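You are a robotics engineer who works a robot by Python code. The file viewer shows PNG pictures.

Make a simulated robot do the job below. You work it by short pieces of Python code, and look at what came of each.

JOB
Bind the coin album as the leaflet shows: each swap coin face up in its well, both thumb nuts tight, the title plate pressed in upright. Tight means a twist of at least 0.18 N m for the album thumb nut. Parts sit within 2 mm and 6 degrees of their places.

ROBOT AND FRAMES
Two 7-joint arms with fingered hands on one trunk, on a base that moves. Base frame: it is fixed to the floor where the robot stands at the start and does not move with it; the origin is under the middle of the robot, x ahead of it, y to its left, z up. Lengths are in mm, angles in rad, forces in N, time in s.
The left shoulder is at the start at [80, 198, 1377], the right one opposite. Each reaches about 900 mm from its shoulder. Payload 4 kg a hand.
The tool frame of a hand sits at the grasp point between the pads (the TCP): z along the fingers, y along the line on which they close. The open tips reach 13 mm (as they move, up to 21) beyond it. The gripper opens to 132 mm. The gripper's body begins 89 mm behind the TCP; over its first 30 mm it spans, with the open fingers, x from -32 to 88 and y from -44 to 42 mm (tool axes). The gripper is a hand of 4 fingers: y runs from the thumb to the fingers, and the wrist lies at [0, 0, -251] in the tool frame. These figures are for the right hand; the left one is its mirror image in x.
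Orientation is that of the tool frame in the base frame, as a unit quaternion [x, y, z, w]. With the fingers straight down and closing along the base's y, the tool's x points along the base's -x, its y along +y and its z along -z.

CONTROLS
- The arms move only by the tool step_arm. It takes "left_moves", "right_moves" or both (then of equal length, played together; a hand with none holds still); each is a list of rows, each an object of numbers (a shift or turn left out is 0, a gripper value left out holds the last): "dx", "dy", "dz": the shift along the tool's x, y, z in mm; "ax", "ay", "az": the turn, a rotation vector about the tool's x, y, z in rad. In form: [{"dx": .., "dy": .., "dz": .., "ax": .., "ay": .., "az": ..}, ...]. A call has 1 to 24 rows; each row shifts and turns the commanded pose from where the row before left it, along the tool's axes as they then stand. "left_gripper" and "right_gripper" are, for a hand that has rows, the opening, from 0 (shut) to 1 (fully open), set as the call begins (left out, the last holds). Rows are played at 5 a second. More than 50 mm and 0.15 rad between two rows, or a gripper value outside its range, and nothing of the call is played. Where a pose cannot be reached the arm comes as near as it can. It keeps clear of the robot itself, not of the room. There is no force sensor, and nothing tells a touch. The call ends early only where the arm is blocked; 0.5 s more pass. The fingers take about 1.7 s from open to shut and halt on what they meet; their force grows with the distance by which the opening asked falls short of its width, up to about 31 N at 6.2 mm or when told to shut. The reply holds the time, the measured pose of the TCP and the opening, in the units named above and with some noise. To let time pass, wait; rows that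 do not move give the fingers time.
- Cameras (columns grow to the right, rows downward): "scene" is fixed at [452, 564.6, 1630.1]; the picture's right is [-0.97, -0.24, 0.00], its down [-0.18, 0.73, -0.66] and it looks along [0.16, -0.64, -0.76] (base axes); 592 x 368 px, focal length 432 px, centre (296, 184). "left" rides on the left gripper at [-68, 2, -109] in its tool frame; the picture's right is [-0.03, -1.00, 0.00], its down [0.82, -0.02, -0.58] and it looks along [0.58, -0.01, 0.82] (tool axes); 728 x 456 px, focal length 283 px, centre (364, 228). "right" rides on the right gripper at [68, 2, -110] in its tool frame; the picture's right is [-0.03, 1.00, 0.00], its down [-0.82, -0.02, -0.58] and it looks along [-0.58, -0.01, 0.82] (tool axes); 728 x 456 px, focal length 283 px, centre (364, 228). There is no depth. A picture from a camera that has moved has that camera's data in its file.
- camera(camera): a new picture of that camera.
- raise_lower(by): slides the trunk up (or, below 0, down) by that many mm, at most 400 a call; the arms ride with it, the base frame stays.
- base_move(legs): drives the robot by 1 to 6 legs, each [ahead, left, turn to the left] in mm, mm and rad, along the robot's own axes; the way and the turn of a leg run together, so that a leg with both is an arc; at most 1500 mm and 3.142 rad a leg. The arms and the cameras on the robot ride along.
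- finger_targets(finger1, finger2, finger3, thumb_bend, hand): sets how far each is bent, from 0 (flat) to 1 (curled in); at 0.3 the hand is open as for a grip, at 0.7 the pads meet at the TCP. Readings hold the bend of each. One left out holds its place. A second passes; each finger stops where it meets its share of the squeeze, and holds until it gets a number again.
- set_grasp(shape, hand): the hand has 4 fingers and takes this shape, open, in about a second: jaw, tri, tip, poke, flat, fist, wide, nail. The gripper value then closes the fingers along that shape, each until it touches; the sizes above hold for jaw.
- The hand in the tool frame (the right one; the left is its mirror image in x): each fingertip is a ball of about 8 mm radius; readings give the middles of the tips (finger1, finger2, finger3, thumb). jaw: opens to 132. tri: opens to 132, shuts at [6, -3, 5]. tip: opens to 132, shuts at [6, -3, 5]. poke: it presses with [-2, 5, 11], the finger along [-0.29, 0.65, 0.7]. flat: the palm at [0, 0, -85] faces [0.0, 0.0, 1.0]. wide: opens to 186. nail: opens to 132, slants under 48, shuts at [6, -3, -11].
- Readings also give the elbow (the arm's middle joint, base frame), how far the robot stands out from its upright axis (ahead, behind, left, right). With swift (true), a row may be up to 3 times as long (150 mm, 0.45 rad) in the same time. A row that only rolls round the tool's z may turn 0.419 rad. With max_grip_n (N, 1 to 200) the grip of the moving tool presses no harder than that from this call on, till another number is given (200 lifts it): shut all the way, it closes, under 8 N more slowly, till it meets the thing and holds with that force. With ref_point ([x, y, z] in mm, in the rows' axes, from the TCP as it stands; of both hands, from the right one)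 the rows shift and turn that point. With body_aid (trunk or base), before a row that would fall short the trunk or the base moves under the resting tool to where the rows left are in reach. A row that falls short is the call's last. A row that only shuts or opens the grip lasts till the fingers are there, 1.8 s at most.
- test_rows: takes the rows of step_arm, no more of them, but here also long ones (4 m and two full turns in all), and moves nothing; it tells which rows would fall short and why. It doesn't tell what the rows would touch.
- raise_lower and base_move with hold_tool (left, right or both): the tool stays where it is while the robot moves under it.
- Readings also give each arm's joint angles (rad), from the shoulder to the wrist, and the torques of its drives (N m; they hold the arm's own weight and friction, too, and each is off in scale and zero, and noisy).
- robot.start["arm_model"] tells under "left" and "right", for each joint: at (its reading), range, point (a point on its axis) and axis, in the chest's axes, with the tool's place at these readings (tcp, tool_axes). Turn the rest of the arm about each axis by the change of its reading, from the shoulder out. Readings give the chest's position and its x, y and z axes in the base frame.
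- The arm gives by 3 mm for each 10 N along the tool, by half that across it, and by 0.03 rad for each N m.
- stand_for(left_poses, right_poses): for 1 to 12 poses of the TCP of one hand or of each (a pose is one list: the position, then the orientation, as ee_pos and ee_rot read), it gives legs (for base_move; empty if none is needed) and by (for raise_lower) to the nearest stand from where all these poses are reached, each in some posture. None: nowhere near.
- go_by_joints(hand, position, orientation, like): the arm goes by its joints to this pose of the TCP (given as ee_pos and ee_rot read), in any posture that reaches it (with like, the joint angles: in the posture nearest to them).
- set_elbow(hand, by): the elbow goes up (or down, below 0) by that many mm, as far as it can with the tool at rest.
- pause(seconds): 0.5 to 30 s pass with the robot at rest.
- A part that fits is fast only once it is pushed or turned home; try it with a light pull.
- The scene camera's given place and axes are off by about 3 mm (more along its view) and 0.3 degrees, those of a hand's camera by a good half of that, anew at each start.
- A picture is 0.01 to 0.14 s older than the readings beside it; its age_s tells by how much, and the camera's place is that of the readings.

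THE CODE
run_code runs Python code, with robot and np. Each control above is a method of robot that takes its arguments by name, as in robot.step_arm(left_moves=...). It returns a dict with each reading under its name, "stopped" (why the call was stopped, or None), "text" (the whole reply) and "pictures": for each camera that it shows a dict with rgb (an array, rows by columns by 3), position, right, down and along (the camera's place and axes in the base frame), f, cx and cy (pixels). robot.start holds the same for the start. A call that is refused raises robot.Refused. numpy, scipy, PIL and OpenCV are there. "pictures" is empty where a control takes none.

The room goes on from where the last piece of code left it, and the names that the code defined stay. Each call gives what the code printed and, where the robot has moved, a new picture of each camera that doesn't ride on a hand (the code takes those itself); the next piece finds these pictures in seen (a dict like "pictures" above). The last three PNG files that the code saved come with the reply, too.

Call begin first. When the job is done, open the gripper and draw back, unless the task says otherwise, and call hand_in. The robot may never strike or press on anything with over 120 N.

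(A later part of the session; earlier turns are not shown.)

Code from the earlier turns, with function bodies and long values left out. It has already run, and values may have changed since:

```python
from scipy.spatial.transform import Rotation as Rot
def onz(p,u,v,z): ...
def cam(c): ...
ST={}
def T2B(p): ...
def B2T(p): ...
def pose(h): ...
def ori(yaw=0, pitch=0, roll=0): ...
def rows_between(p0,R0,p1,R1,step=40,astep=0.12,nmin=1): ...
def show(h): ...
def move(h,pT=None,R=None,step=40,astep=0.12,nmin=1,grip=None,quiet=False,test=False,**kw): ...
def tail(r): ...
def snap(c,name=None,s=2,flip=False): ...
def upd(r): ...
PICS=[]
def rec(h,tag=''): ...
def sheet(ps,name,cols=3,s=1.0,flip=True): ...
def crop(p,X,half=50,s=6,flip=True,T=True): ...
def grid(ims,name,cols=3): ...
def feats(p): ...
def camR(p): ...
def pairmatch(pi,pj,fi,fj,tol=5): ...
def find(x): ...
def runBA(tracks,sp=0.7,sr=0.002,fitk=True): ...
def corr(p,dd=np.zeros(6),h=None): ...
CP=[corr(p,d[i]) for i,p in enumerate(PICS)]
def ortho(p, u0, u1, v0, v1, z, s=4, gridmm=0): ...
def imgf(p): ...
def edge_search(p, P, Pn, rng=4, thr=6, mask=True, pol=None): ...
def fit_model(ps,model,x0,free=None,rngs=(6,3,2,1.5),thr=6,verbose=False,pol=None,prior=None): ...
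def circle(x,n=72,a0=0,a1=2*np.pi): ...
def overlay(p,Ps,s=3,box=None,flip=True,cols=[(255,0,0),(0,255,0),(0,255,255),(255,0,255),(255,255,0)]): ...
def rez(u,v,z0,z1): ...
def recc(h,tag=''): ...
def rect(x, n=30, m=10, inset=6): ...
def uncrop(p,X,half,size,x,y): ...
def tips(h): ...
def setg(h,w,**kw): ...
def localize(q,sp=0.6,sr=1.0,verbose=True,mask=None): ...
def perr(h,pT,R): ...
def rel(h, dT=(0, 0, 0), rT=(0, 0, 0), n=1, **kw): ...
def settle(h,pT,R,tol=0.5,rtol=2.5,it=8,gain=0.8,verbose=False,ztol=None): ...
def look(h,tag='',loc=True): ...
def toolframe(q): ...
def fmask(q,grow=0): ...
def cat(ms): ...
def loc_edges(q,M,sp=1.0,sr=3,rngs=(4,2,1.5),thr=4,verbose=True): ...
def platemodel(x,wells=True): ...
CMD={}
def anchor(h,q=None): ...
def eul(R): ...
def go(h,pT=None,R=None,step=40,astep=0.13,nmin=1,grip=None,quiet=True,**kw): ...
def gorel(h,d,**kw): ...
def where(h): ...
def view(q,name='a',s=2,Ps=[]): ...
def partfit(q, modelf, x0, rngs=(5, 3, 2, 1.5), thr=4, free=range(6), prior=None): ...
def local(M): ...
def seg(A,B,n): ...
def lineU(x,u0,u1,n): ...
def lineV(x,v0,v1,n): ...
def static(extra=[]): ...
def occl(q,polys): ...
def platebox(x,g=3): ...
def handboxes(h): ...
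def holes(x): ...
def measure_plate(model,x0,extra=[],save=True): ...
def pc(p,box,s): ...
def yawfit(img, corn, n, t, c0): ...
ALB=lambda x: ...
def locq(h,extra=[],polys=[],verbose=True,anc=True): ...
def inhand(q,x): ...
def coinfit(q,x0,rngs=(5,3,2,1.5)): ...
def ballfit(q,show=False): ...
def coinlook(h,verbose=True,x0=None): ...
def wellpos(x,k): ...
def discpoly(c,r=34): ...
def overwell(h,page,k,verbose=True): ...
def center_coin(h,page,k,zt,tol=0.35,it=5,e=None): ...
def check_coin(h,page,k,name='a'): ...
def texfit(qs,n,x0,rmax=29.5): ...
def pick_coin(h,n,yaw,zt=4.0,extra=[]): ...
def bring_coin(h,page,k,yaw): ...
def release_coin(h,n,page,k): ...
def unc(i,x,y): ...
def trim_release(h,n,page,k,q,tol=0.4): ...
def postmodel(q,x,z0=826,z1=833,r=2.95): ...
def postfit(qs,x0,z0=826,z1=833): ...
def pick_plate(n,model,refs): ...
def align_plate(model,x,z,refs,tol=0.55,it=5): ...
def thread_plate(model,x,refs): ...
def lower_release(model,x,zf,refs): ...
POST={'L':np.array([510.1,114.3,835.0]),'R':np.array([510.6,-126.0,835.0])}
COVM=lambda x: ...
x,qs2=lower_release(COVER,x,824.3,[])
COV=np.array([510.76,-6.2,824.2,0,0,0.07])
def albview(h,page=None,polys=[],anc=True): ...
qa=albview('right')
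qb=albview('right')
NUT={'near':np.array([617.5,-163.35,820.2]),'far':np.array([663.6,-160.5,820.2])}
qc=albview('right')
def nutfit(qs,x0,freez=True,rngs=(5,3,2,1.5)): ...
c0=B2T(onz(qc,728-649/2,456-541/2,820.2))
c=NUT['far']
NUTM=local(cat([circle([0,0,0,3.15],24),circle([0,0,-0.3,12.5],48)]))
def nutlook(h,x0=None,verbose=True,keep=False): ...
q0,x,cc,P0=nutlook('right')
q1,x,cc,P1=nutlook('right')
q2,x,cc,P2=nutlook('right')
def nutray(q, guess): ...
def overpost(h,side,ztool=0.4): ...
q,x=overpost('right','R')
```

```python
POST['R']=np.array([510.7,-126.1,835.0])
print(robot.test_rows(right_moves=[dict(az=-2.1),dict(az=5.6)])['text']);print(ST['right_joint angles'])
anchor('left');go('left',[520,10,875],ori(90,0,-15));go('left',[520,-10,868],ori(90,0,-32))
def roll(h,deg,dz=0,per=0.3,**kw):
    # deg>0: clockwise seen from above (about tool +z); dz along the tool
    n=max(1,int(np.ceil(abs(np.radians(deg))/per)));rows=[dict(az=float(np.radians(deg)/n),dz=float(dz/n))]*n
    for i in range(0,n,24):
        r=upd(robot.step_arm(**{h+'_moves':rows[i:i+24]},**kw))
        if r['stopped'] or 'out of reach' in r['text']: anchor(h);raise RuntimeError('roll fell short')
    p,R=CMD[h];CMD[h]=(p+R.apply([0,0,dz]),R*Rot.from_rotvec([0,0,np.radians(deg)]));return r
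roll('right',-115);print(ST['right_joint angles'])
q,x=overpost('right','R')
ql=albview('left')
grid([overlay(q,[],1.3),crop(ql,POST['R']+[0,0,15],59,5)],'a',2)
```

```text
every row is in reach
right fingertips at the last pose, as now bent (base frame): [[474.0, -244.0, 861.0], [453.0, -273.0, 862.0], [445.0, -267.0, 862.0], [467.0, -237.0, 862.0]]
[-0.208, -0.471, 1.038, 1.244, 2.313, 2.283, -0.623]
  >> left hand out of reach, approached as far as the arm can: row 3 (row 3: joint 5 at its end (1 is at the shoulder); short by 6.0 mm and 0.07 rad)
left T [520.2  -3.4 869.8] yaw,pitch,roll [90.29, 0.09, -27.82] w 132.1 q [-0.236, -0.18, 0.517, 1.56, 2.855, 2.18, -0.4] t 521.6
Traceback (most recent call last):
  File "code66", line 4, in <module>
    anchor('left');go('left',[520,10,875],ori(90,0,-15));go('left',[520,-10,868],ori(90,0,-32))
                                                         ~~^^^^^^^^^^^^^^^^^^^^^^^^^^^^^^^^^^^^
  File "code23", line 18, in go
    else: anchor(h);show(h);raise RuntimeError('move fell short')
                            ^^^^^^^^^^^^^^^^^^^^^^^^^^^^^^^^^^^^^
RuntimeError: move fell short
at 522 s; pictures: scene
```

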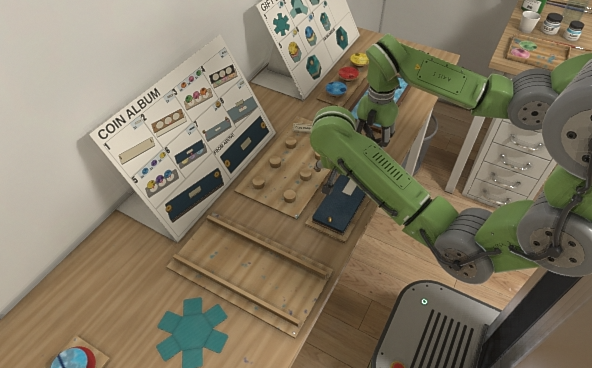

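```python
def roll(h,deg,dz=0,per=0.3,**kw):
    # deg>0: clockwise seen from above (about tool +z); dz along the tool
    n=max(1,int(np.ceil(abs(np.radians(deg))/per)));rows=[dict(az=float(np.radians(deg)/n),dz=float(dz/n))]*n
    for i in range(0,n,24):
        r=upd(robot.step_arm(**{h+'_moves':rows[i:i+24]},**kw))
        if r['stopped'] or 'out of reach' in r['text']: anchor(h);raise RuntimeError('roll fell short')
    p,R=CMD[h];CMD[h]=(p+R.apply([0,0,dz]),R*Rot.from_rotvec([0,0,np.radians(deg)]));return r
go('left',[520,0,871],ori(90,0,-25))
roll('right',-115);print(ST['right_joint angles'])
q,x=overpost('right','R')
ql=albview('left')
grid([overlay(q,[],1.3),crop(ql,POST['R']+[0,0,15],59,5)],'a',2)
```

```text
[-0.208, -0.637, 1.384, 0.979, 2.409, 2.135, -2.536]
loce right 91 med 0.21 dT [0.08 0.76 1.13] [ 1.4   0.16 -0.44]
nut in hand [-0.53 -0.09  0.4 ] 0.31 tool-post [ 0.87  1.93 31.97] [-155.09    0.1     0.32]
at 525 s; pictures: scene, a.png
```

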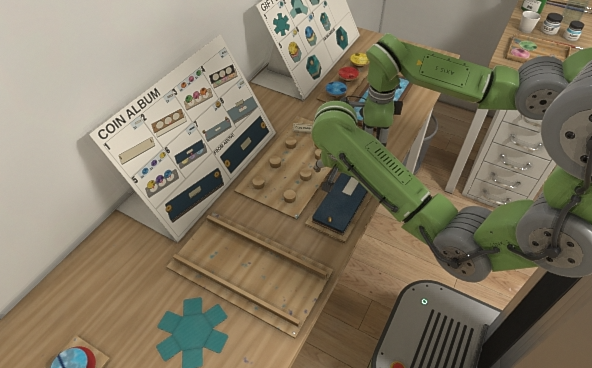

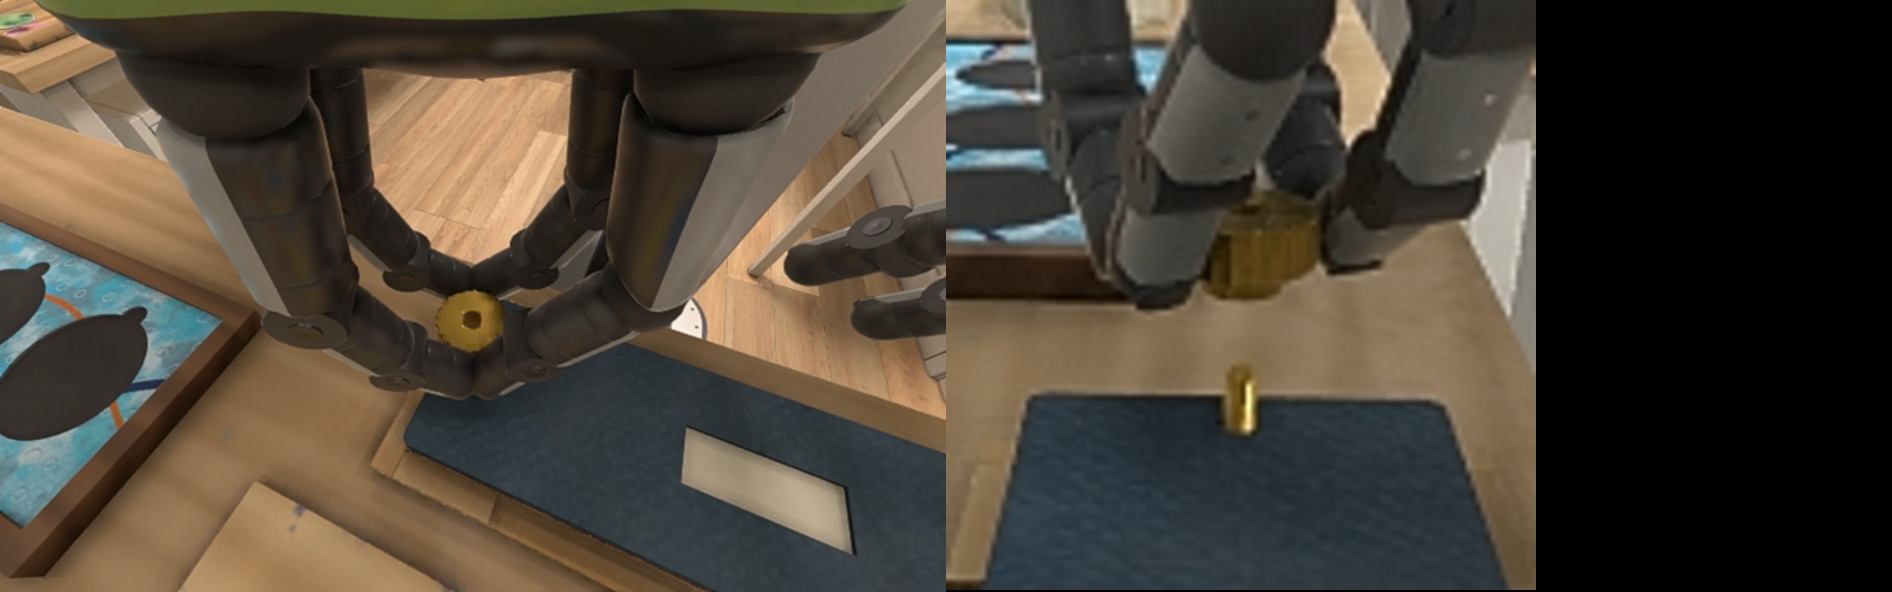

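```python
def center_nut(h,side,z,yaw,tol=0.45,it=6):
    for i in range(it):
        p=B2T(CMD[h][0]);t=np.array([POST[side][0],POST[side][1],z])
        go(h,p+(t-p)*(1 if i==0 else 0.8),ori(yaw) if i==0 else None,step=5)
        q,x=overpost(h,side);e=B2T(CMD[h][0])-t
        if np.hypot(*e[:2])<tol and abs(e[2])<0.8: return q,True
    return q,False
q,ok=center_nut('right','R',851.5,205)
ims=[crop(albview('left'),POST['R']+[0,0,8],35,8)]
if ok:
    for k in range(2):
        gorel('right',[0,0,-1.7]);q,x=overpost('right','R');print(ST['right_joint torques'])
        ims.append(crop(albview('left'),POST['R']+[0,0,8],35,8))
grid(ims,'a',3)
```

```text
loce right 90 med 0.19 dT [-0.04  0.54  0.55] [-0.09  0.65  2.12]
nut in hand [-0.59 -0.1   0.4 ] 0.29 tool-post [-0.99 -1.29 15.09] [-154.93   -0.28   -0.46]
loce right 83 med 0.13 dT [-0.14  0.83 -0.03] [0.84 1.04 1.65]
nut in hand [-0.58 -0.08  0.4 ] 0.36 tool-post [ 0.16 -0.33 15.95] [-154.93   -0.24   -0.44]
loce right 78 med 0.12 dT [1.01 0.4  0.62] [ 0.45  0.15 -0.47]
nut in hand [-0.57 -0.06  0.4 ] 0.32 tool-post [ 0.26  0.43 14.72] [-155.04   -0.18   -0.42]
[-0.07, 6.82, 11.51, 7.22, -0.06, 0.06, 0.08]
loce right 79 med 0.18 dT [0.03 0.84 0.09] [ 1.72 -0.32 -1.3 ]
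nut in hand [-0.59 -0.06  0.4 ] 0.34 tool-post [-0.07  0.59 13.09] [-155.08   -0.24   -0.28]
[-0.09, 6.79, 11.51, 7.17, -0.05, 0.06, 0.09]
at 532 s; pictures: scene, a.png
```

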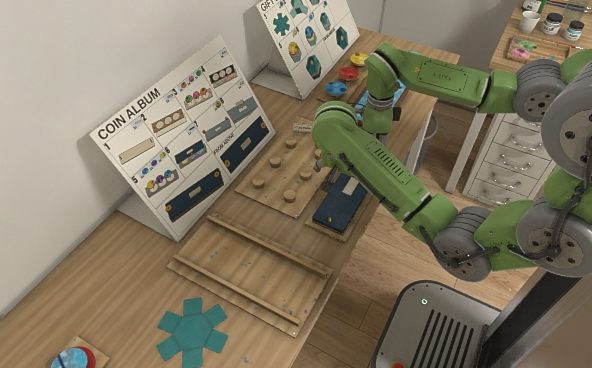

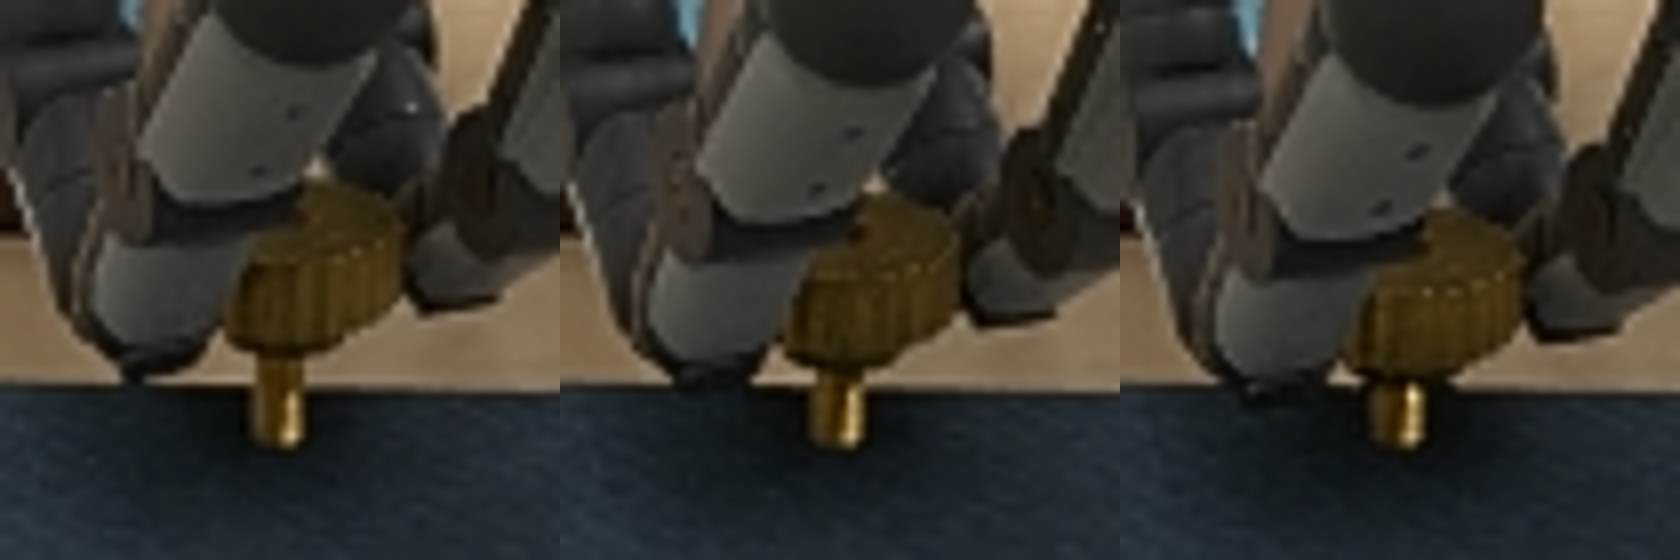

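```python
def nutstate(h,side,verbose=True,zg=None):
    q=recc(h);PICS.pop();CP.pop();pt,Rt=toolframe(q);c0=B2T(pt+Rt@[0,0,0.4])
    q['mask']=occl(q,[discpoly(c0,15),discpoly(c0-[0,0,9],15)])
    q=loc_edges(q,static([COVM(COV)]),sp=0.8,sr=1.5,verbose=False)
    pt,Rt=toolframe(q);g=B2T(pt+Rt@[0,0,0.4]) if zg is None else np.array([*POST[side][:2],zg])
    x,info=nutray(q,g);ih=Rt.T@(T2B(x)-pt)
    o=B2T(q['position']);d=x-o;t=((POST[side][:2]-o[:2])@d[:2])/(d[:2]@d[:2]);N=o+t*d
    if verbose: print('tool-post',B2T(pt)-POST[side],'cmdz',round(B2T(CMD[h][0])[2]-835,2),'ray',ih[:2],'nut top z',round(N[2],2),'side',round(np.linalg.norm(N[:2]-POST[side][:2]),2),'yaw',round(eul(Rot.from_matrix(Rt))[0],1),'tq',ST[h+'_joint torques'][1:4],ST[h+'_joint torques'][6])
    return q,N[2],ih,B2T(pt)
q,zn,ih0,pt=nutstate('right','R')
for k in range(5):
    gorel('right',[0,-0.3 if k==0 else 0,-1.2]);q,zn,ih,pt=nutstate('right','R')
    if ih[0]<ih0[0]-0.25 or pt[2]-B2T(CMD['right'][0])[2]>1.2: break
grid([crop(albview('left'),POST['R']+[0,0,8],35,8),crop(q,[*POST['R'][:2],zn],35,8)],'a',2)
```

```text
tool-post [-0.05  0.56 13.12] cmdz 13.09 ray [-0.59 -0.02] nut top z 848.36 side 0.53 yaw -155.1 tq [6.81, 11.55, 7.15] 0.08
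tool-post [ 0.44 -0.68 12.48] cmdz 11.89 ray [-0.47 -0.07] nut top z 847.63 side 0.74 yaw -155.1 tq [6.8, 11.51, 6.98] 0.11
tool-post [ 0.87 -0.26 10.3 ] cmdz 10.69 ray [-0.51 -0.04] nut top z 844.63 side 0.56 yaw -155.0 tq [6.67, 11.47, 7.07] 0.11
tool-post [0.35 0.01 9.59] cmdz 9.49 ray [ 0.51 -0.04] nut top z 842.84 side 0.09 yaw -155.0 tq [6.78, 11.4, 7.01] 0.11
tool-post [ 0.41 -0.19  8.24] cmdz 8.29 ray [ 0.53 -0.01] nut top z 841.5 side 0.32 yaw -155.1 tq [7.16, 11.85, 7.4] 0.11
tool-post [0.44 0.1  7.86] cmdz 7.09 ray [0.11 0.2 ] nut top z 841.57 side 0.29 yaw -155.1 tq [7.21, 11.82, 7.3] 0.06
at 538 s; pictures: scene, a.png
```

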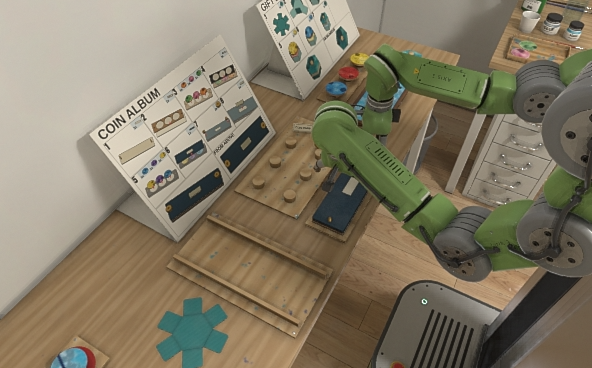

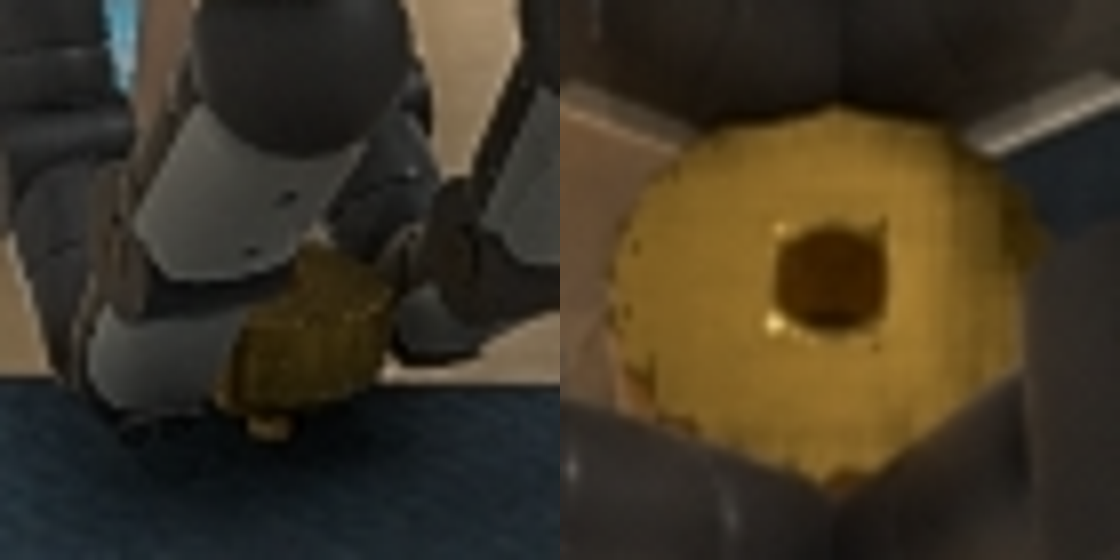

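```python
ims=[]
for k in range(4):
    roll('right',75,dz=0.15 if k else -0.3,per=0.22)
    print(ST['right_joint torques'][6],end=' ')
    q,zn,ih,pt=nutstate('right','R',zg=zn)
    ims.append(crop(q,[*POST['R'][:2],zn],35,6))
    if abs(ST['right_joint torques'][6])>0.3: break
print(ST['right_joint angles'])
grid(ims,'a',4)
```

```text
0.13 tool-post [ 0.17 -0.36  7.72] cmdz 7.39 ray [-0.73  0.26] nut top z 842.13 side 0.37 yaw 130.1 tq [7.01, 11.12, 7.09] 0.08
0.09 tool-post [-0.21 -0.14  6.67] cmdz 7.24 ray [0.44 0.  ] nut top z 841.03 side 0.07 yaw 55.2 tq [6.32, 9.76, 6.36] 0.08
0.07 tool-post [-0.79 -0.2   7.57] cmdz 7.09 ray [-0.62  0.14] nut top z 840.95 side 0.33 yaw -19.7 tq [7.45, 10.51, 7.09] 0.09
0.15 tool-post [-0.69  0.07  7.11] cmdz 6.94 ray [-0.17 -0.03] nut top z 841.26 side 0.72 yaw -95.1 tq [8.3, 10.17, 7.25] 0.07
[-0.208, -0.227, 0.543, 1.583, 2.189, 2.45, 2.489]
at 547 s; pictures: scene, a.png
```

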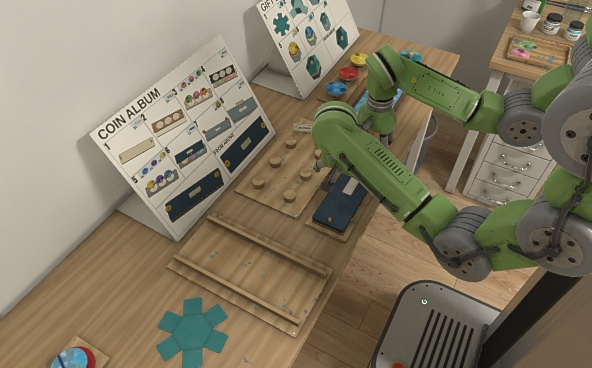

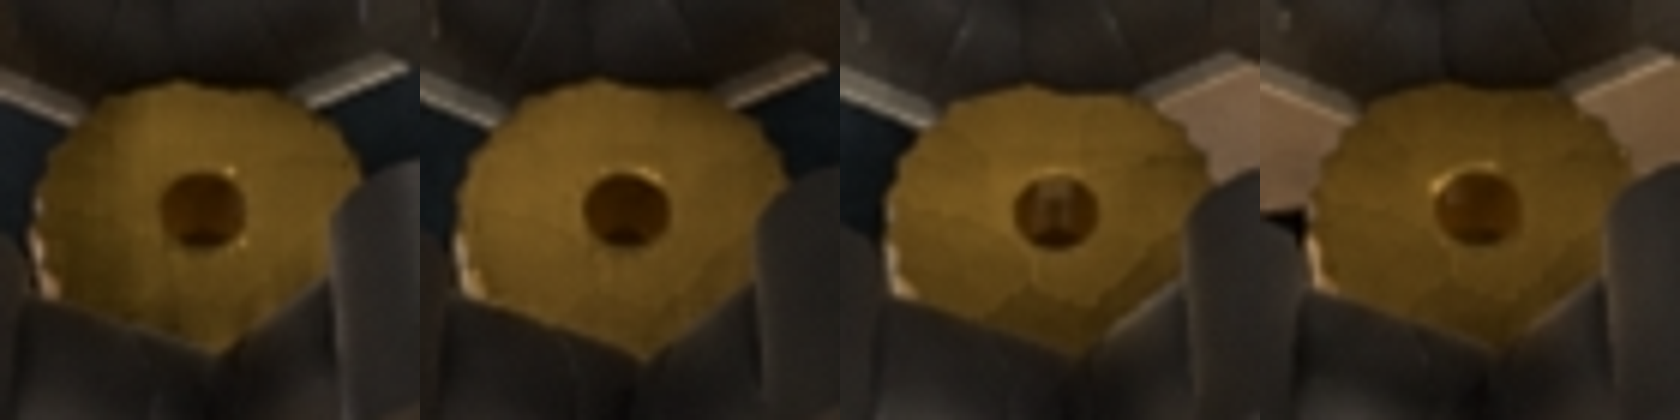

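```python
def nutview(h,c0):
    q=recc(h);PICS.pop();CP.pop()
    q['mask']=occl(q,[discpoly(c0,15),discpoly(c0-[0,0,9],15)])
    q=loc_edges(q,static([COVM(COV)]),sp=0.8,sr=1.5,verbose=False);q['mask']=fmask(q,-2.5);return q
def windback(h,side,zn,deg=300,n=3,w=24):
    setg(h,w);c0=np.array([*POST[side][:2],zn]);qs=[nutview(h,c0)]
    for k in range(n):
        roll(h,-deg/n,per=0.4);qs.append(nutview(h,c0))
    x,info=nutfit(qs,c0,rngs=(4,3,2,1.5));print('nut',x,info)
    anchor(h,qs[-1]);print('tool-nut',B2T(CMD[h][0])-x,eul(CMD[h][1]),ST[h+'_joint angles'][6],ST[h+'_joint torques'][6])
    return x,qs
xn,qn=windback('right','R',841)
ql=albview('left')
grid([crop(ql,POST['R']+[0,0,0],35,6)]+[crop(q,xn,35,6) for q in qn[:3]],'a',4)
```

```text
nut [ 510.13 -126.36  841.32] {'n': 96, 'med': 0.28, 'views': 4}
tool-nut [ 1.27 -0.04  1.39] [-154.97   -0.34   -0.19] -2.525 0.15
at 555 s; pictures: scene, a.png
```

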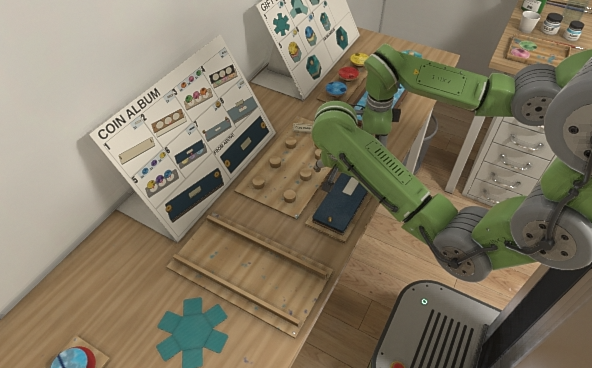

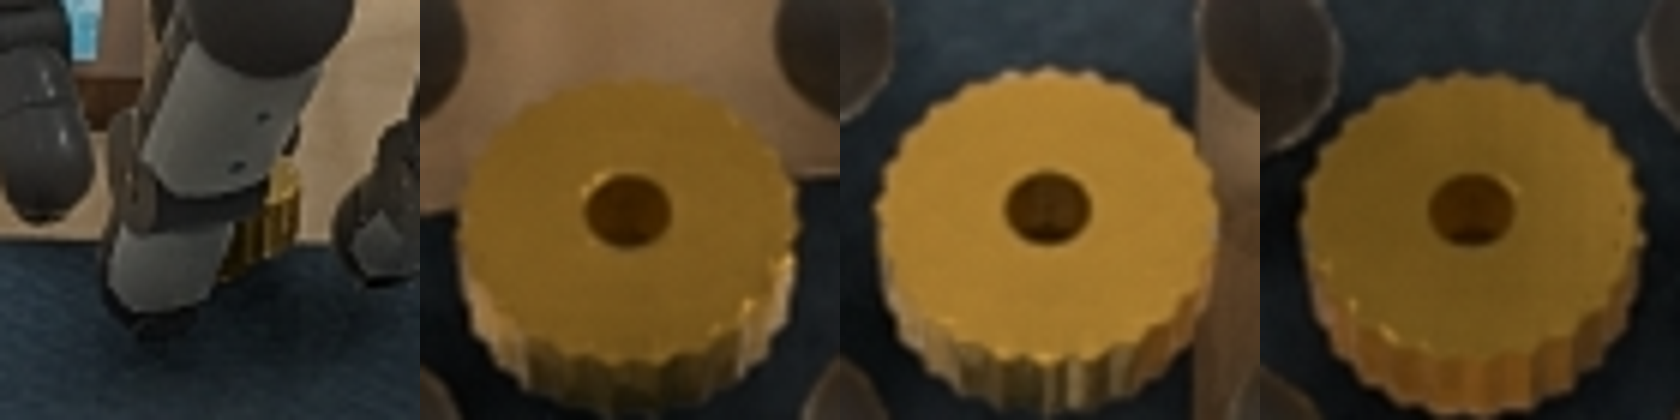

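```python
def stroke(h,side,xn,push=1.0,deg=300,n=4,F=20,tlim=0.3):
    p=B2T(CMD[h][0]);t=xn+[0,0,0.8]
    if np.abs(t-p).max()>0.6: go(h,p+(t-p)*0.8)
    setg(h,0,max_grip_n=F)
    gorel(h,[0,0,-push]);tq=[ST[h+'_joint torques'][6]];done=0
    for k in range(n):
        roll(h,deg/n,dz=0.8/n*deg/300,per=0.22);done+=deg/n;tq.append(ST[h+'_joint torques'][6])
        if abs(tq[-1]-0.09)>tlim: break
    print('tq',tq)
    nutstate(h,side,zg=xn[2]-0.8)
    return done
POST['R'][:2]=[510.3,-126.3]
d=stroke('right','R',xn)
xn,qn=windback('right','R',xn[2]-0.5,d)
```

```text
tq [0.08, 0.1, 0.11, 0.07, 0.1]
tool-post [-0.38  0.13  5.46] cmdz 5.43 ray [-0.03  0.22] nut top z 840.42 side 0.18 yaw -94.9 tq [8.5, 9.5, 7.24] 0.08
nut [ 510.12 -126.31  840.64] {'n': 96, 'med': 0.24, 'views': 4}
tool-nut [-0.37  0.02  0.04] [-154.95   -0.12   -0.26] -2.52 0.14
at 572 s; pictures: scene
```

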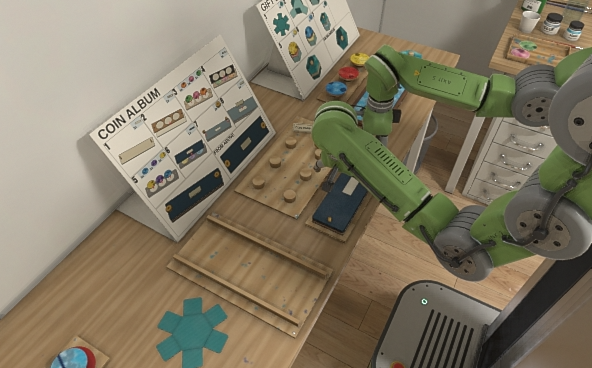

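```python
def stroke(h,side,xn,deg=300,n=6,F=20,tlim=0.22,t0=0.09):
    p=B2T(CMD[h][0]);t=np.r_[xn[:2],max(xn[2]+0.5,840.0)]
    if np.abs(t-p).max()>0.5: go(h,p+(t-p)*0.8)
    setg(h,0,max_grip_n=F)
    dz=max(0,min(0.8,B2T(CMD[h][0])[2]-840.0));tq=[ST[h+'_joint torques'][6]];done=0
    for k in range(n):
        roll(h,deg/n,dz=dz/n,per=0.22);done+=deg/n;tq.append(ST[h+'_joint torques'][6])
        if abs(tq[-1]-t0)>tlim: break
    print('tq',tq)
    nutstate(h,side,zg=xn[2]-0.5)
    return done,tq
for s_ in range(3):
    d,tq=stroke('right','R',xn)
    z0=xn[2];xn,qn=windback('right','R',xn[2]-0.5,d)
    if d<299 or z0-xn[2]<0.35: break
```

```text
tq [0.13, 0.13, 0.06, 0.11, 0.09, 0.07, 0.13]
tool-post [-0.21  0.66  5.74] cmdz 5.0 ray [0.04 0.03] nut top z 839.06 side 0.26 yaw -94.8 tq [8.55, 9.57, 7.56] 0.09
nut [ 510.   -125.87  839.74] {'n': 93, 'med': 0.24, 'views': 4}
tool-nut [-0.5  -0.21  1.38] [-154.83   -0.39   -0.25] -2.524 0.13
tq [0.1, 0.16, 0.12, 0.09, 0.1, 0.15, 0.14]
tool-post [0.14 0.34 4.85] cmdz 5.0 ray [ 0.11 -0.29] nut top z 838.51 side 0.2 yaw -94.8 tq [8.47, 9.52, 7.44] 0.09
nut [ 510.26 -126.21  838.94] {'n': 94, 'med': 0.26, 'views': 4}
tool-nut [0.56 0.2  1.89] [-155.11   -0.25   -0.33] -2.519 0.11
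tq [0.07, 0.09, 0.11, 0.08, 0.13, 0.14, 0.11]
tool-post [-0.73  0.31  5.12] cmdz 5.0 ray [0.06 0.2 ] nut top z 837.97 side 0.56 yaw -94.7 tq [7.53, 8.7, 7.02] 0.11
nut [ 510.49 -126.53  838.32] {'n': 91, 'med': 0.27, 'views': 4}
tool-nut [-0.25  0.27  2.12] [-154.77   -0.37   -0.22] -2.532 0.14
at 625 s; pictures: scene
```

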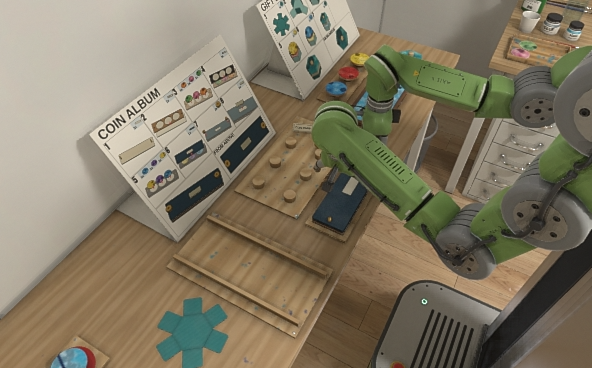

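```python
def knurl(q,c,N=None,r=12.6):
    a=np.radians(np.arange(0,360,1.0));M=circle([c[0],c[1],c[2]-0.2,r],360)
    i,uv,n=edge_search(q,M[0],M[1],3,3)
    W=np.array([B2T(onz(q,*w,c[2]-0.2)) for w in uv]);rr=np.hypot(W[:,0]-c[0],W[:,1]-c[1]);aa=np.arctan2(W[:,1]-c[1],W[:,0]-c[0])
    o=B2T(q['position']);far=np.cos(aa-np.arctan2(o[1]-c[1],o[0]-c[0]))<0.25
    aa,rr=aa[far],rr[far]
    def fit(N):
        A=np.c_[np.cos(N*aa),np.sin(N*aa),np.ones(len(aa)),np.cos(aa),np.sin(aa),np.cos(2*aa),np.sin(2*aa)];w=np.ones(len(aa))
        for k in range(4):
            s=np.linalg.lstsq(A*w[:,None],rr*w,rcond=None)[0];w=1/np.sqrt(1+((rr-A@s)/0.15)**2)
        return np.hypot(s[0],s[1]),np.degrees(np.arctan2(s[1],s[0]))/N
    if N is None: return [(N,round(fit(N)[0],2)) for N in range(20,32)]
    return fit(N)+(len(aa),)
print(knurl(qn[1],xn));print(knurl(qn[2],xn))
for N in (24,):
    print([np.round(knurl(q,xn,N),2) for q in qn])
```

```text
[(20, np.float64(0.07)), (21, np.float64(0.05)), (22, np.float64(0.08)), (23, np.float64(0.1)), (24, np.float64(0.2)), (25, np.float64(0.16)), (26, np.float64(0.02)), (27, np.float64(0.01)), (28, np.float64(0.02)), (29, np.float64(0.01)), (30, np.float64(0.03)), (31, np.float64(0.02))]
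[(20, np.float64(0.06)), (21, np.float64(0.03)), (22, np.float64(0.08)), (23, np.float64(0.09)), (24, np.float64(0.19)), (25, np.float64(0.17)), (26, np.float64(0.04)), (27, np.float64(0.03)), (28, np.float64(0.01)), (29, np.float64(0.01)), (30, np.float64(0.03)), (31, np.float64(0.01))]
[array([  0.15,   5.29, 209.  ]), array([  0.2 ,   4.68, 209.  ]), array([  0.19,   4.45, 209.  ]), array([  0.15,   5.62, 209.  ])]
at 625 s; pictures: none, as the robot has not moved
```

```python
def tq7(h,n=4):
    v=[]
    for i in range(n): upd(robot.pause(seconds=0.5));v.append(ST[h+'_joint torques'][6])
    return round(float(np.mean(v)),3)
def phase(h,xn):
    q=nutview(h,xn);c=dict(q);x,info=nutray(q,xn);a,ph,n=knurl(q,x,24)
    return ph,a,eul(Rot.from_matrix(toolframe(q)[1]))[0],q
def turnlog(h,xn,steps,deg=20,tlim=0.25):
    ph0,a,y0,q=phase(h,xn);t0=tq7(h,2);print('start',round(ph0,1),round(a,2),t0);done=0;stuck=0
    for k in range(steps):
        roll(h,deg,per=0.18);tm=ST[h+'_joint torques'][6];done+=deg
        ph,a,y,q=phase(h,xn);dy=(y0-y+180)%360-180;dn=(ph0-ph);slip=(dy-dn+7.5)%15-7.5;t=tq7(h,2)
        print(k,'hand',round(dy,1),'slip(mod15)',round(slip,1),'nut(mod15)',round((dn+7.5)%15-7.5,1),'amp',round(a,2),'tq',tm,t)
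        ph0,y0=ph,y
        stuck=stuck+1 if abs(slip)>2.5 else 0
        if abs(t-0.1)>tlim or stuck>=3: break
    return done
setg('right',0,max_grip_n=31)
d=turnlog('right',xn,15)
```

```text
start -5.3 0.1 0.12
0 hand 19.8 slip(mod15) 6.4 nut(mod15) -1.5 amp 0.02 tq 0.16 0.13
1 hand 19.8 slip(mod15) -5.6 nut(mod15) -4.6 amp 0.13 tq 0.12 0.13
2 hand 20.1 slip(mod15) -3.9 nut(mod15) -6.0 amp 0.12 tq 0.19 0.135
at 635 s; pictures: scene
```

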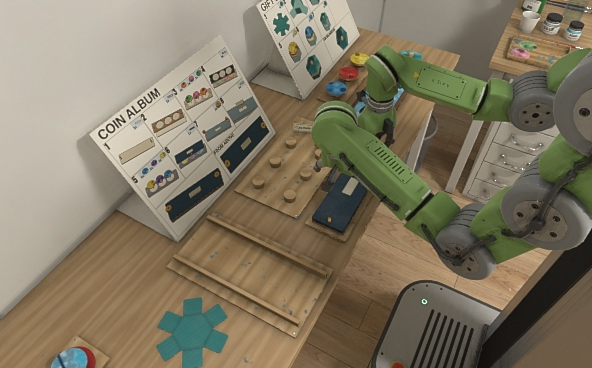

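```python
def openphase(h,xn,w=30):
    setg(h,w);ph,a,y,q=phase(h,xn);return ph,a,y,q
ph0,a,y0,q=openphase('right',xn);print(ph0,a,tq7('right'))
for deg in (5,10,20):
    setg('right',0,max_grip_n=31);roll('right',deg,per=0.1);tm=ST['right_joint torques'][6];t=tq7('right')
    ph,a,y,q=openphase('right',xn);print('hand',round(y0-y,1),'nut(mod15)',round((ph0-ph)%15,1),round(a,2),'tq',tm,t,'free',tq7('right'))
    ph0,y0=ph,y
ql=albview('left')
grid([crop(ql,POST['R']+[0,0,0],35,8),crop(q,xn,35,8)],'a',2)
```

```text
-6.619795532265047 0.1945503656377131 0.098
hand 5.0 nut(mod15) 14.1 0.18 tq 0.02 0.07 free 0.098
hand 10.3 nut(mod15) 4.5 0.2 tq 0.1 0.14 free 0.105
hand 19.6 nut(mod15) 14.2 0.2 tq 0.11 0.148 free 0.103
at 664 s; pictures: scene, a.png
```

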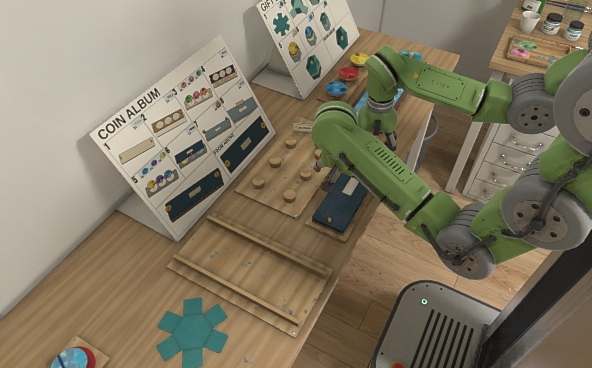

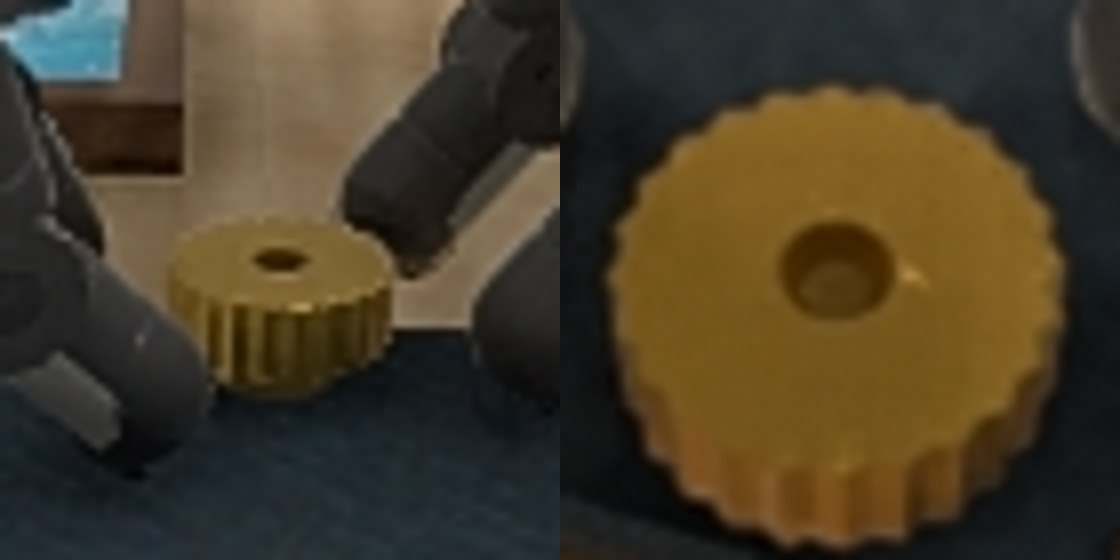

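```python
setg('right',0,max_grip_n=31);tot=0
for k in range(7):
    if ST['right_joint angles'][6]>2.3: break
    roll('right',30,per=0.18);tot+=30;tm=ST['right_joint torques'][6];t=tq7('right');print(tot,tm,t,tips('right')[:,:2].round(1).tolist())
    if t>0.35: break
ph,a,y,q=openphase('right',xn);print('hand',round(y0-y,1),'nut(mod15)',round((ph0-ph)%15,1),round(a,2),'free',tq7('right'));ph0,y0=ph,y
for deg in (10,):
    setg('right',0,max_grip_n=31);roll('right',deg,per=0.1);tm=ST['right_joint torques'][6];t=tq7('right')
    ph,a,y,q=openphase('right',xn);print('hand',round(y0-y,1),'nut(mod15)',round((ph0-ph)%15,1),round(a,2),'tq',tm,t,'free',tq7('right'))
    ph0,y0=ph,y
print(ST['right_joint angles'],where('right'))
```

```text
30 0.08 0.12 [[18.2, 4.3], [-18.0, 4.7], [-18.3, -4.6], [18.7, -5.1]]
60 0.14 0.155 [[17.9, 1.8], [-18.3, 4.0], [-17.7, -1.6], [18.9, -3.2]]
90 0.16 0.158 [[17.9, 1.8], [-18.3, 4.0], [-17.7, -1.0], [18.9, -3.2]]
120 0.2 0.182 [[17.9, 1.8], [-18.3, 4.0], [-17.7, -1.0], [18.9, -3.2]]
150 0.22 0.17 [[17.9, 1.8], [-16.9, 4.6], [-17.7, -1.0], [18.9, -3.2]]
180 0.17 0.158 [[17.9, 1.8], [-16.9, 4.6], [-17.7, -1.0], [18.9, -3.2]]
210 0.19 0.153 [[17.9, 1.8], [-16.9, 4.6], [-17.7, -1.0], [18.9, -3.2]]
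hand 210.4 nut(mod15) 1.1 0.17 free 0.095
hand 9.9 nut(mod15) 0.3 0.19 tq 0.21 0.158 free 0.098
[-0.206, -0.112, 0.272, 1.689, 2.267, 2.344, 2.824] (array([ 510.24, -126.26,  840.44]), array([-109.77,   -0.37,   -0.22]))
at 700 s; pictures: scene
```

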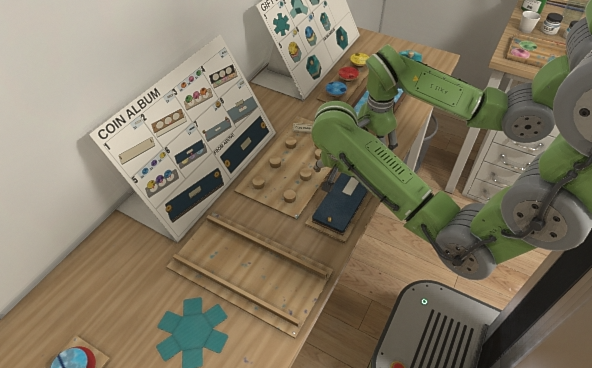

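```python
xn,qn=windback('right','R',838.3,deg=240,n=3,w=34)
def pinchpose(xn,yaw,sx=18,z=839.8):
    R=ori(yaw);p=np.r_[xn[:2],z]-B2T(R.apply([sx,0,0]));p[2]=z;return p,R
gorel('right',[0,0,16],step=8)
yaw=eul(CMD['right'][1])[0];print(yaw)
p,R=pinchpose(xn,130);go('right',p+[0,0,16],R,grip=40);go('right',p,R,step=6)
for i in range(3):
    q=nutview('right',xn);anchor('right',q);x,info=nutray(q,xn);pt,Rt=toolframe(q);ih=Rt.T@(T2B(x)-pt);print(ih,where('right'))
    e=np.array([ih[0]-18,ih[1],0]);ez=839.8-B2T(pt)[2]
    if np.abs(e).max()<0.6 and abs(ez)<0.6: break
    gorel('right',(B2T(Rt@e)+[0,0,ez])*0.8)
ph0,a,y0,q=phase('right',xn);print(ph0,a,y0,'free',tq7('right'))
setg('right',0,max_grip_n=31);print(tips('right').tolist(),ST['right_gripper_width'],tq7('right'))
ph,a,y,q2=phase('right',xn);print(ph,a,y)
grid([overlay(q,[],4,(264,80,464,240)),overlay(q2,[],4,(264,80,464,240))],'a',2)
```

```text
nut [ 509.95 -126.04  838.38] {'n': 86, 'med': 0.28, 'views': 4}
tool-nut [ 0.4  -0.54  2.38] [130.1   -0.29  -0.45] -1.269 0.13
130.10399825780226
[18.53  0.73  1.28] (array([ 498.6 , -111.51,  839.7 ]), array([130.06,   0.08,   0.2 ]))
[18.92 -0.22  1.02] (array([ 497.51, -111.83,  839.42]), array([130.05,   0.07,   0.15]))
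[17.32  0.19  1.46] (array([ 498.91, -112.79,  839.88]), array([130.06,   0.04,   0.22]))
3.5228769646726015 0.20156468080849121 130.06738745347818 free 0.11
[[17.6, 18.1, 5.3], [-18.1, 10.3, 6.2], [-18.2, -11.5, 6.6], [18.4, -19.6, 6.3]] 15.2 0.058
4.281646028106014 0.24894528760643697 129.9291163889562
at 718 s; pictures: scene, a.png
```

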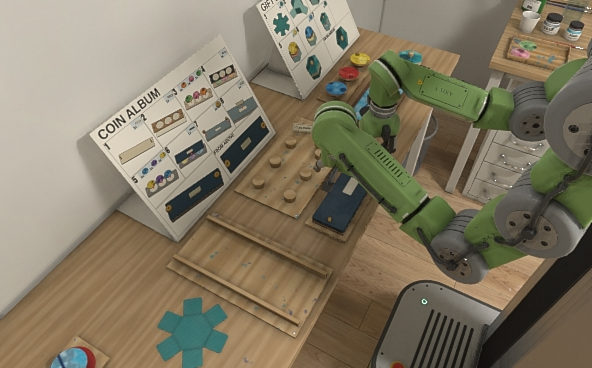

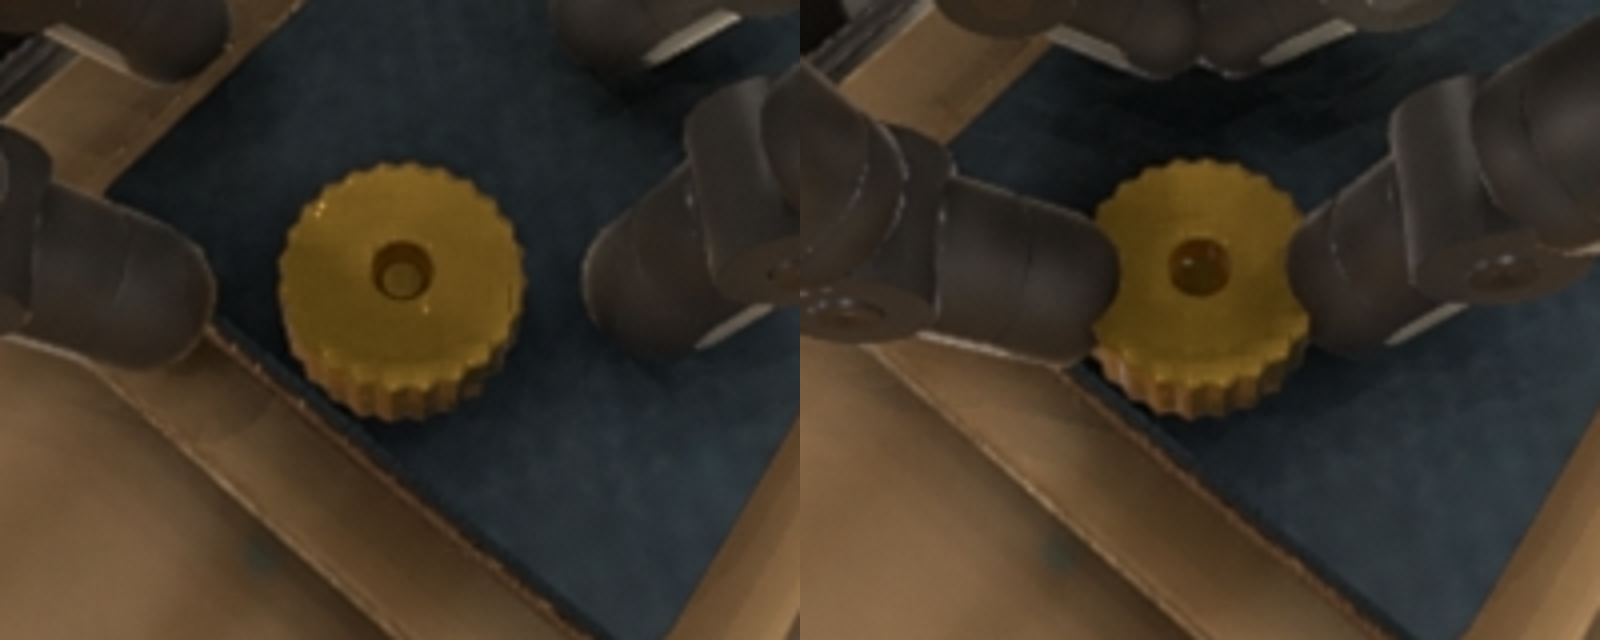

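```python
def pinchturn(h,deg,sx=18):
    p,R=CMD[h];c=p+R.apply([sx,0,0]);R1=R*Rot.from_rotvec([0,0,np.radians(deg)]);p1=c-R1.apply([sx,0,0])
    go(h,B2T(p1),R1,astep=0.06)
def tighten(h,xn,steps,deg=6,tstop=0.3,free=0.1,sx=18):
    ph0,a,y0,q=phase(h,xn);tot=0;hand=0;stuck=0
    for k in range(steps):
        pinchturn(h,deg,sx);tm=ST[h+'_joint torques'][6]
        ph,a,y,q=phase(h,xn);t=tq7(h,3);dn=(ph0-ph+5)%15-5;tot+=dn;hand+=(y0-y+180)%360-180
        pt,Rt=toolframe(q);x,info=nutray(q,xn);ih=Rt.T@(T2B(x)-pt)
        print(k,'hand',round(hand,1),'nut',round(tot,1),'amp',round(a,2),'tq',round(tm-free,2),round(t-free,3),'nut in hand',ih,'nut at',x[:2]-xn[:2],tips(h)[:,1])
        ph0,y0=ph,y;stuck=stuck+1 if dn<1 else 0
        if abs(t-free)>tstop or stuck>=3: break
    return q
q=tighten('right',xn,10)
```

```text
0 hand 5.5 nut 0.8 amp 0.24 tq 0.07 0.077 nut in hand [17.84  0.27  0.05] nut at [ 0.12 -0.16] [ 14.5   4.6  -5.3 -16.5]
1 hand 11.6 nut 6.5 amp 0.22 tq 0.19 0.123 nut in hand [17.85  0.02  0.51] nut at [ 0.11 -0.56] [ 14.5   4.6  -5.3 -16.5]
2 hand 17.7 nut 13.0 amp 0.2 tq 0.13 0.16 nut in hand [18.2   0.13  0.69] nut at [-0.06 -0.46] [ 14.5   4.6  -5.3 -16.5]
3 hand 23.5 nut 18.1 amp 0.23 tq 0.19 0.173 nut in hand [17.76 -0.11  0.24] nut at [-0.09 -0.05] [ 14.5   4.6  -5.3 -16.5]
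4 hand 29.4 nut 23.1 amp 0.23 tq 0.13 0.163 nut in hand [17.49 -0.03  0.58] nut at [-0.14  0.11] [ 14.5   4.6  -5.3 -16.5]
5 hand 35.7 nut 29.2 amp 0.22 tq 0.2 0.19 nut in hand [17.61 -0.01  0.56] nut at [-0.26  0.19] [ 14.5   4.6  -5.3 -16. ]
6 hand 41.7 nut 34.9 amp 0.22 tq 0.15 0.203 nut in hand [18.53 -0.18  0.44] nut at [-0.01 -0.72] [ 14.5   4.6  -5.3 -16. ]
7 hand 47.6 nut 41.6 amp 0.26 tq 0.18 0.19 nut in hand [17.51 -0.01  0.75] nut at [-0.07  0.02] [ 14.5   4.6  -5.3 -16. ]
go right [ 514.37 -108.78  839.84] [76.06  0.04  0.22] read err [-0.28 -0.64 -1.74] [ 4.67 -4.96 10.15] w 12.3
8 hand 53.3 nut 46.1 amp 0.23 tq 0.23 0.227 nut in hand [18.14 -0.15  0.54] nut at [-0.08 -0.77] [ 14.5   4.6  -5.3 -16. ]
9 hand 59.3 nut 52.2 amp 0.24 tq 0.23 0.23 nut in hand [17.38 -0.04  0.87] nut at [-0.15 -0.07] [ 14.5   4.6  -5.3 -16. ]
at 748 s; pictures: scene
```

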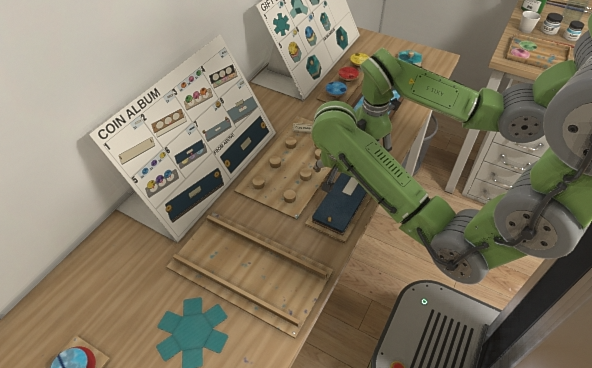

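```python
q=tighten('right',xn,9,tstop=0.295)
```

```text
0 hand 6.0 nut 4.9 amp 0.21 tq 0.27 0.233 nut in hand [18.02 -0.11  0.62] nut at [-0.26 -0.57] [ 14.5   4.6  -5.3 -16. ]
1 hand 11.9 nut 10.5 amp 0.22 tq 0.25 0.26 nut in hand [17.98 -0.12  0.69] nut at [-0.22 -0.55] [ 14.5   4.6  -5.3 -16.3]
go right [ 521.1  -112.06  839.83] [52.06  0.04  0.22] read err [-1.18  0.29 -1.63] [-4.99 -4.96 12.1 ] w 12.4
2 hand 18.1 nut 16.0 amp 0.21 tq 0.29 0.277 nut in hand [17.99 -0.13  0.33] nut at [-0.31 -0.04] [ 14.5   4.6  -5.3 -16.3]
3 hand 24.2 nut 21.1 amp 0.21 tq 0.31 0.293 nut in hand [17.88 -0.17  0.38] nut at [-0.2  -0.39] [ 14.5   4.6  -5.3 -16.3]
4 hand 30.0 nut 26.2 amp 0.24 tq 0.33 0.307 nut in hand [17.75 -0.19  0.24] nut at [-0.03  0.28] [ 14.5   4.6  -5.3 -16.3]
at 763 s; pictures: scene
```

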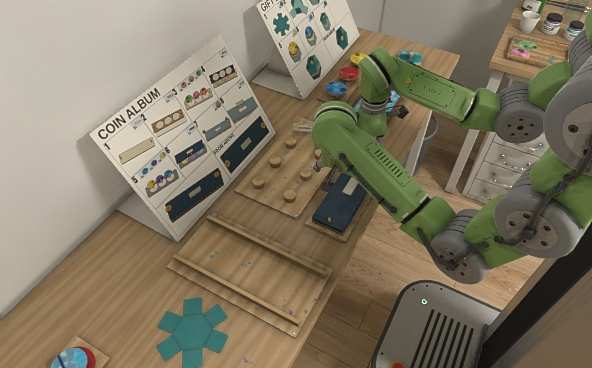

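```python
ph0,a,y0,q=phase('right',xn)
setg('right',42);ph,a,y,q=phase('right',xn);print(ph0,ph,'free',tq7('right'));anchor('right',q)
NUTR=xn.copy();PHR=ph
gorel('right',[0,0,28],step=10)
go('left',[530,60,885],ori(90,0,-10));go('left',[560,260,900],ori(90))
go('right',[620,-120,870],ori(30));qa=albview('right')
x,info=nutfit([qa],NUT['near'],freez=False);print(x,info)
view(qa,'a',1.5)
```

```text
1.122287793258183 1.7772532224817867 free 0.1
[ 651.31 -108.11  820.45] {'n': 24, 'med': 0.07, 'views': 1}
at 773 s; pictures: scene, a.png
```

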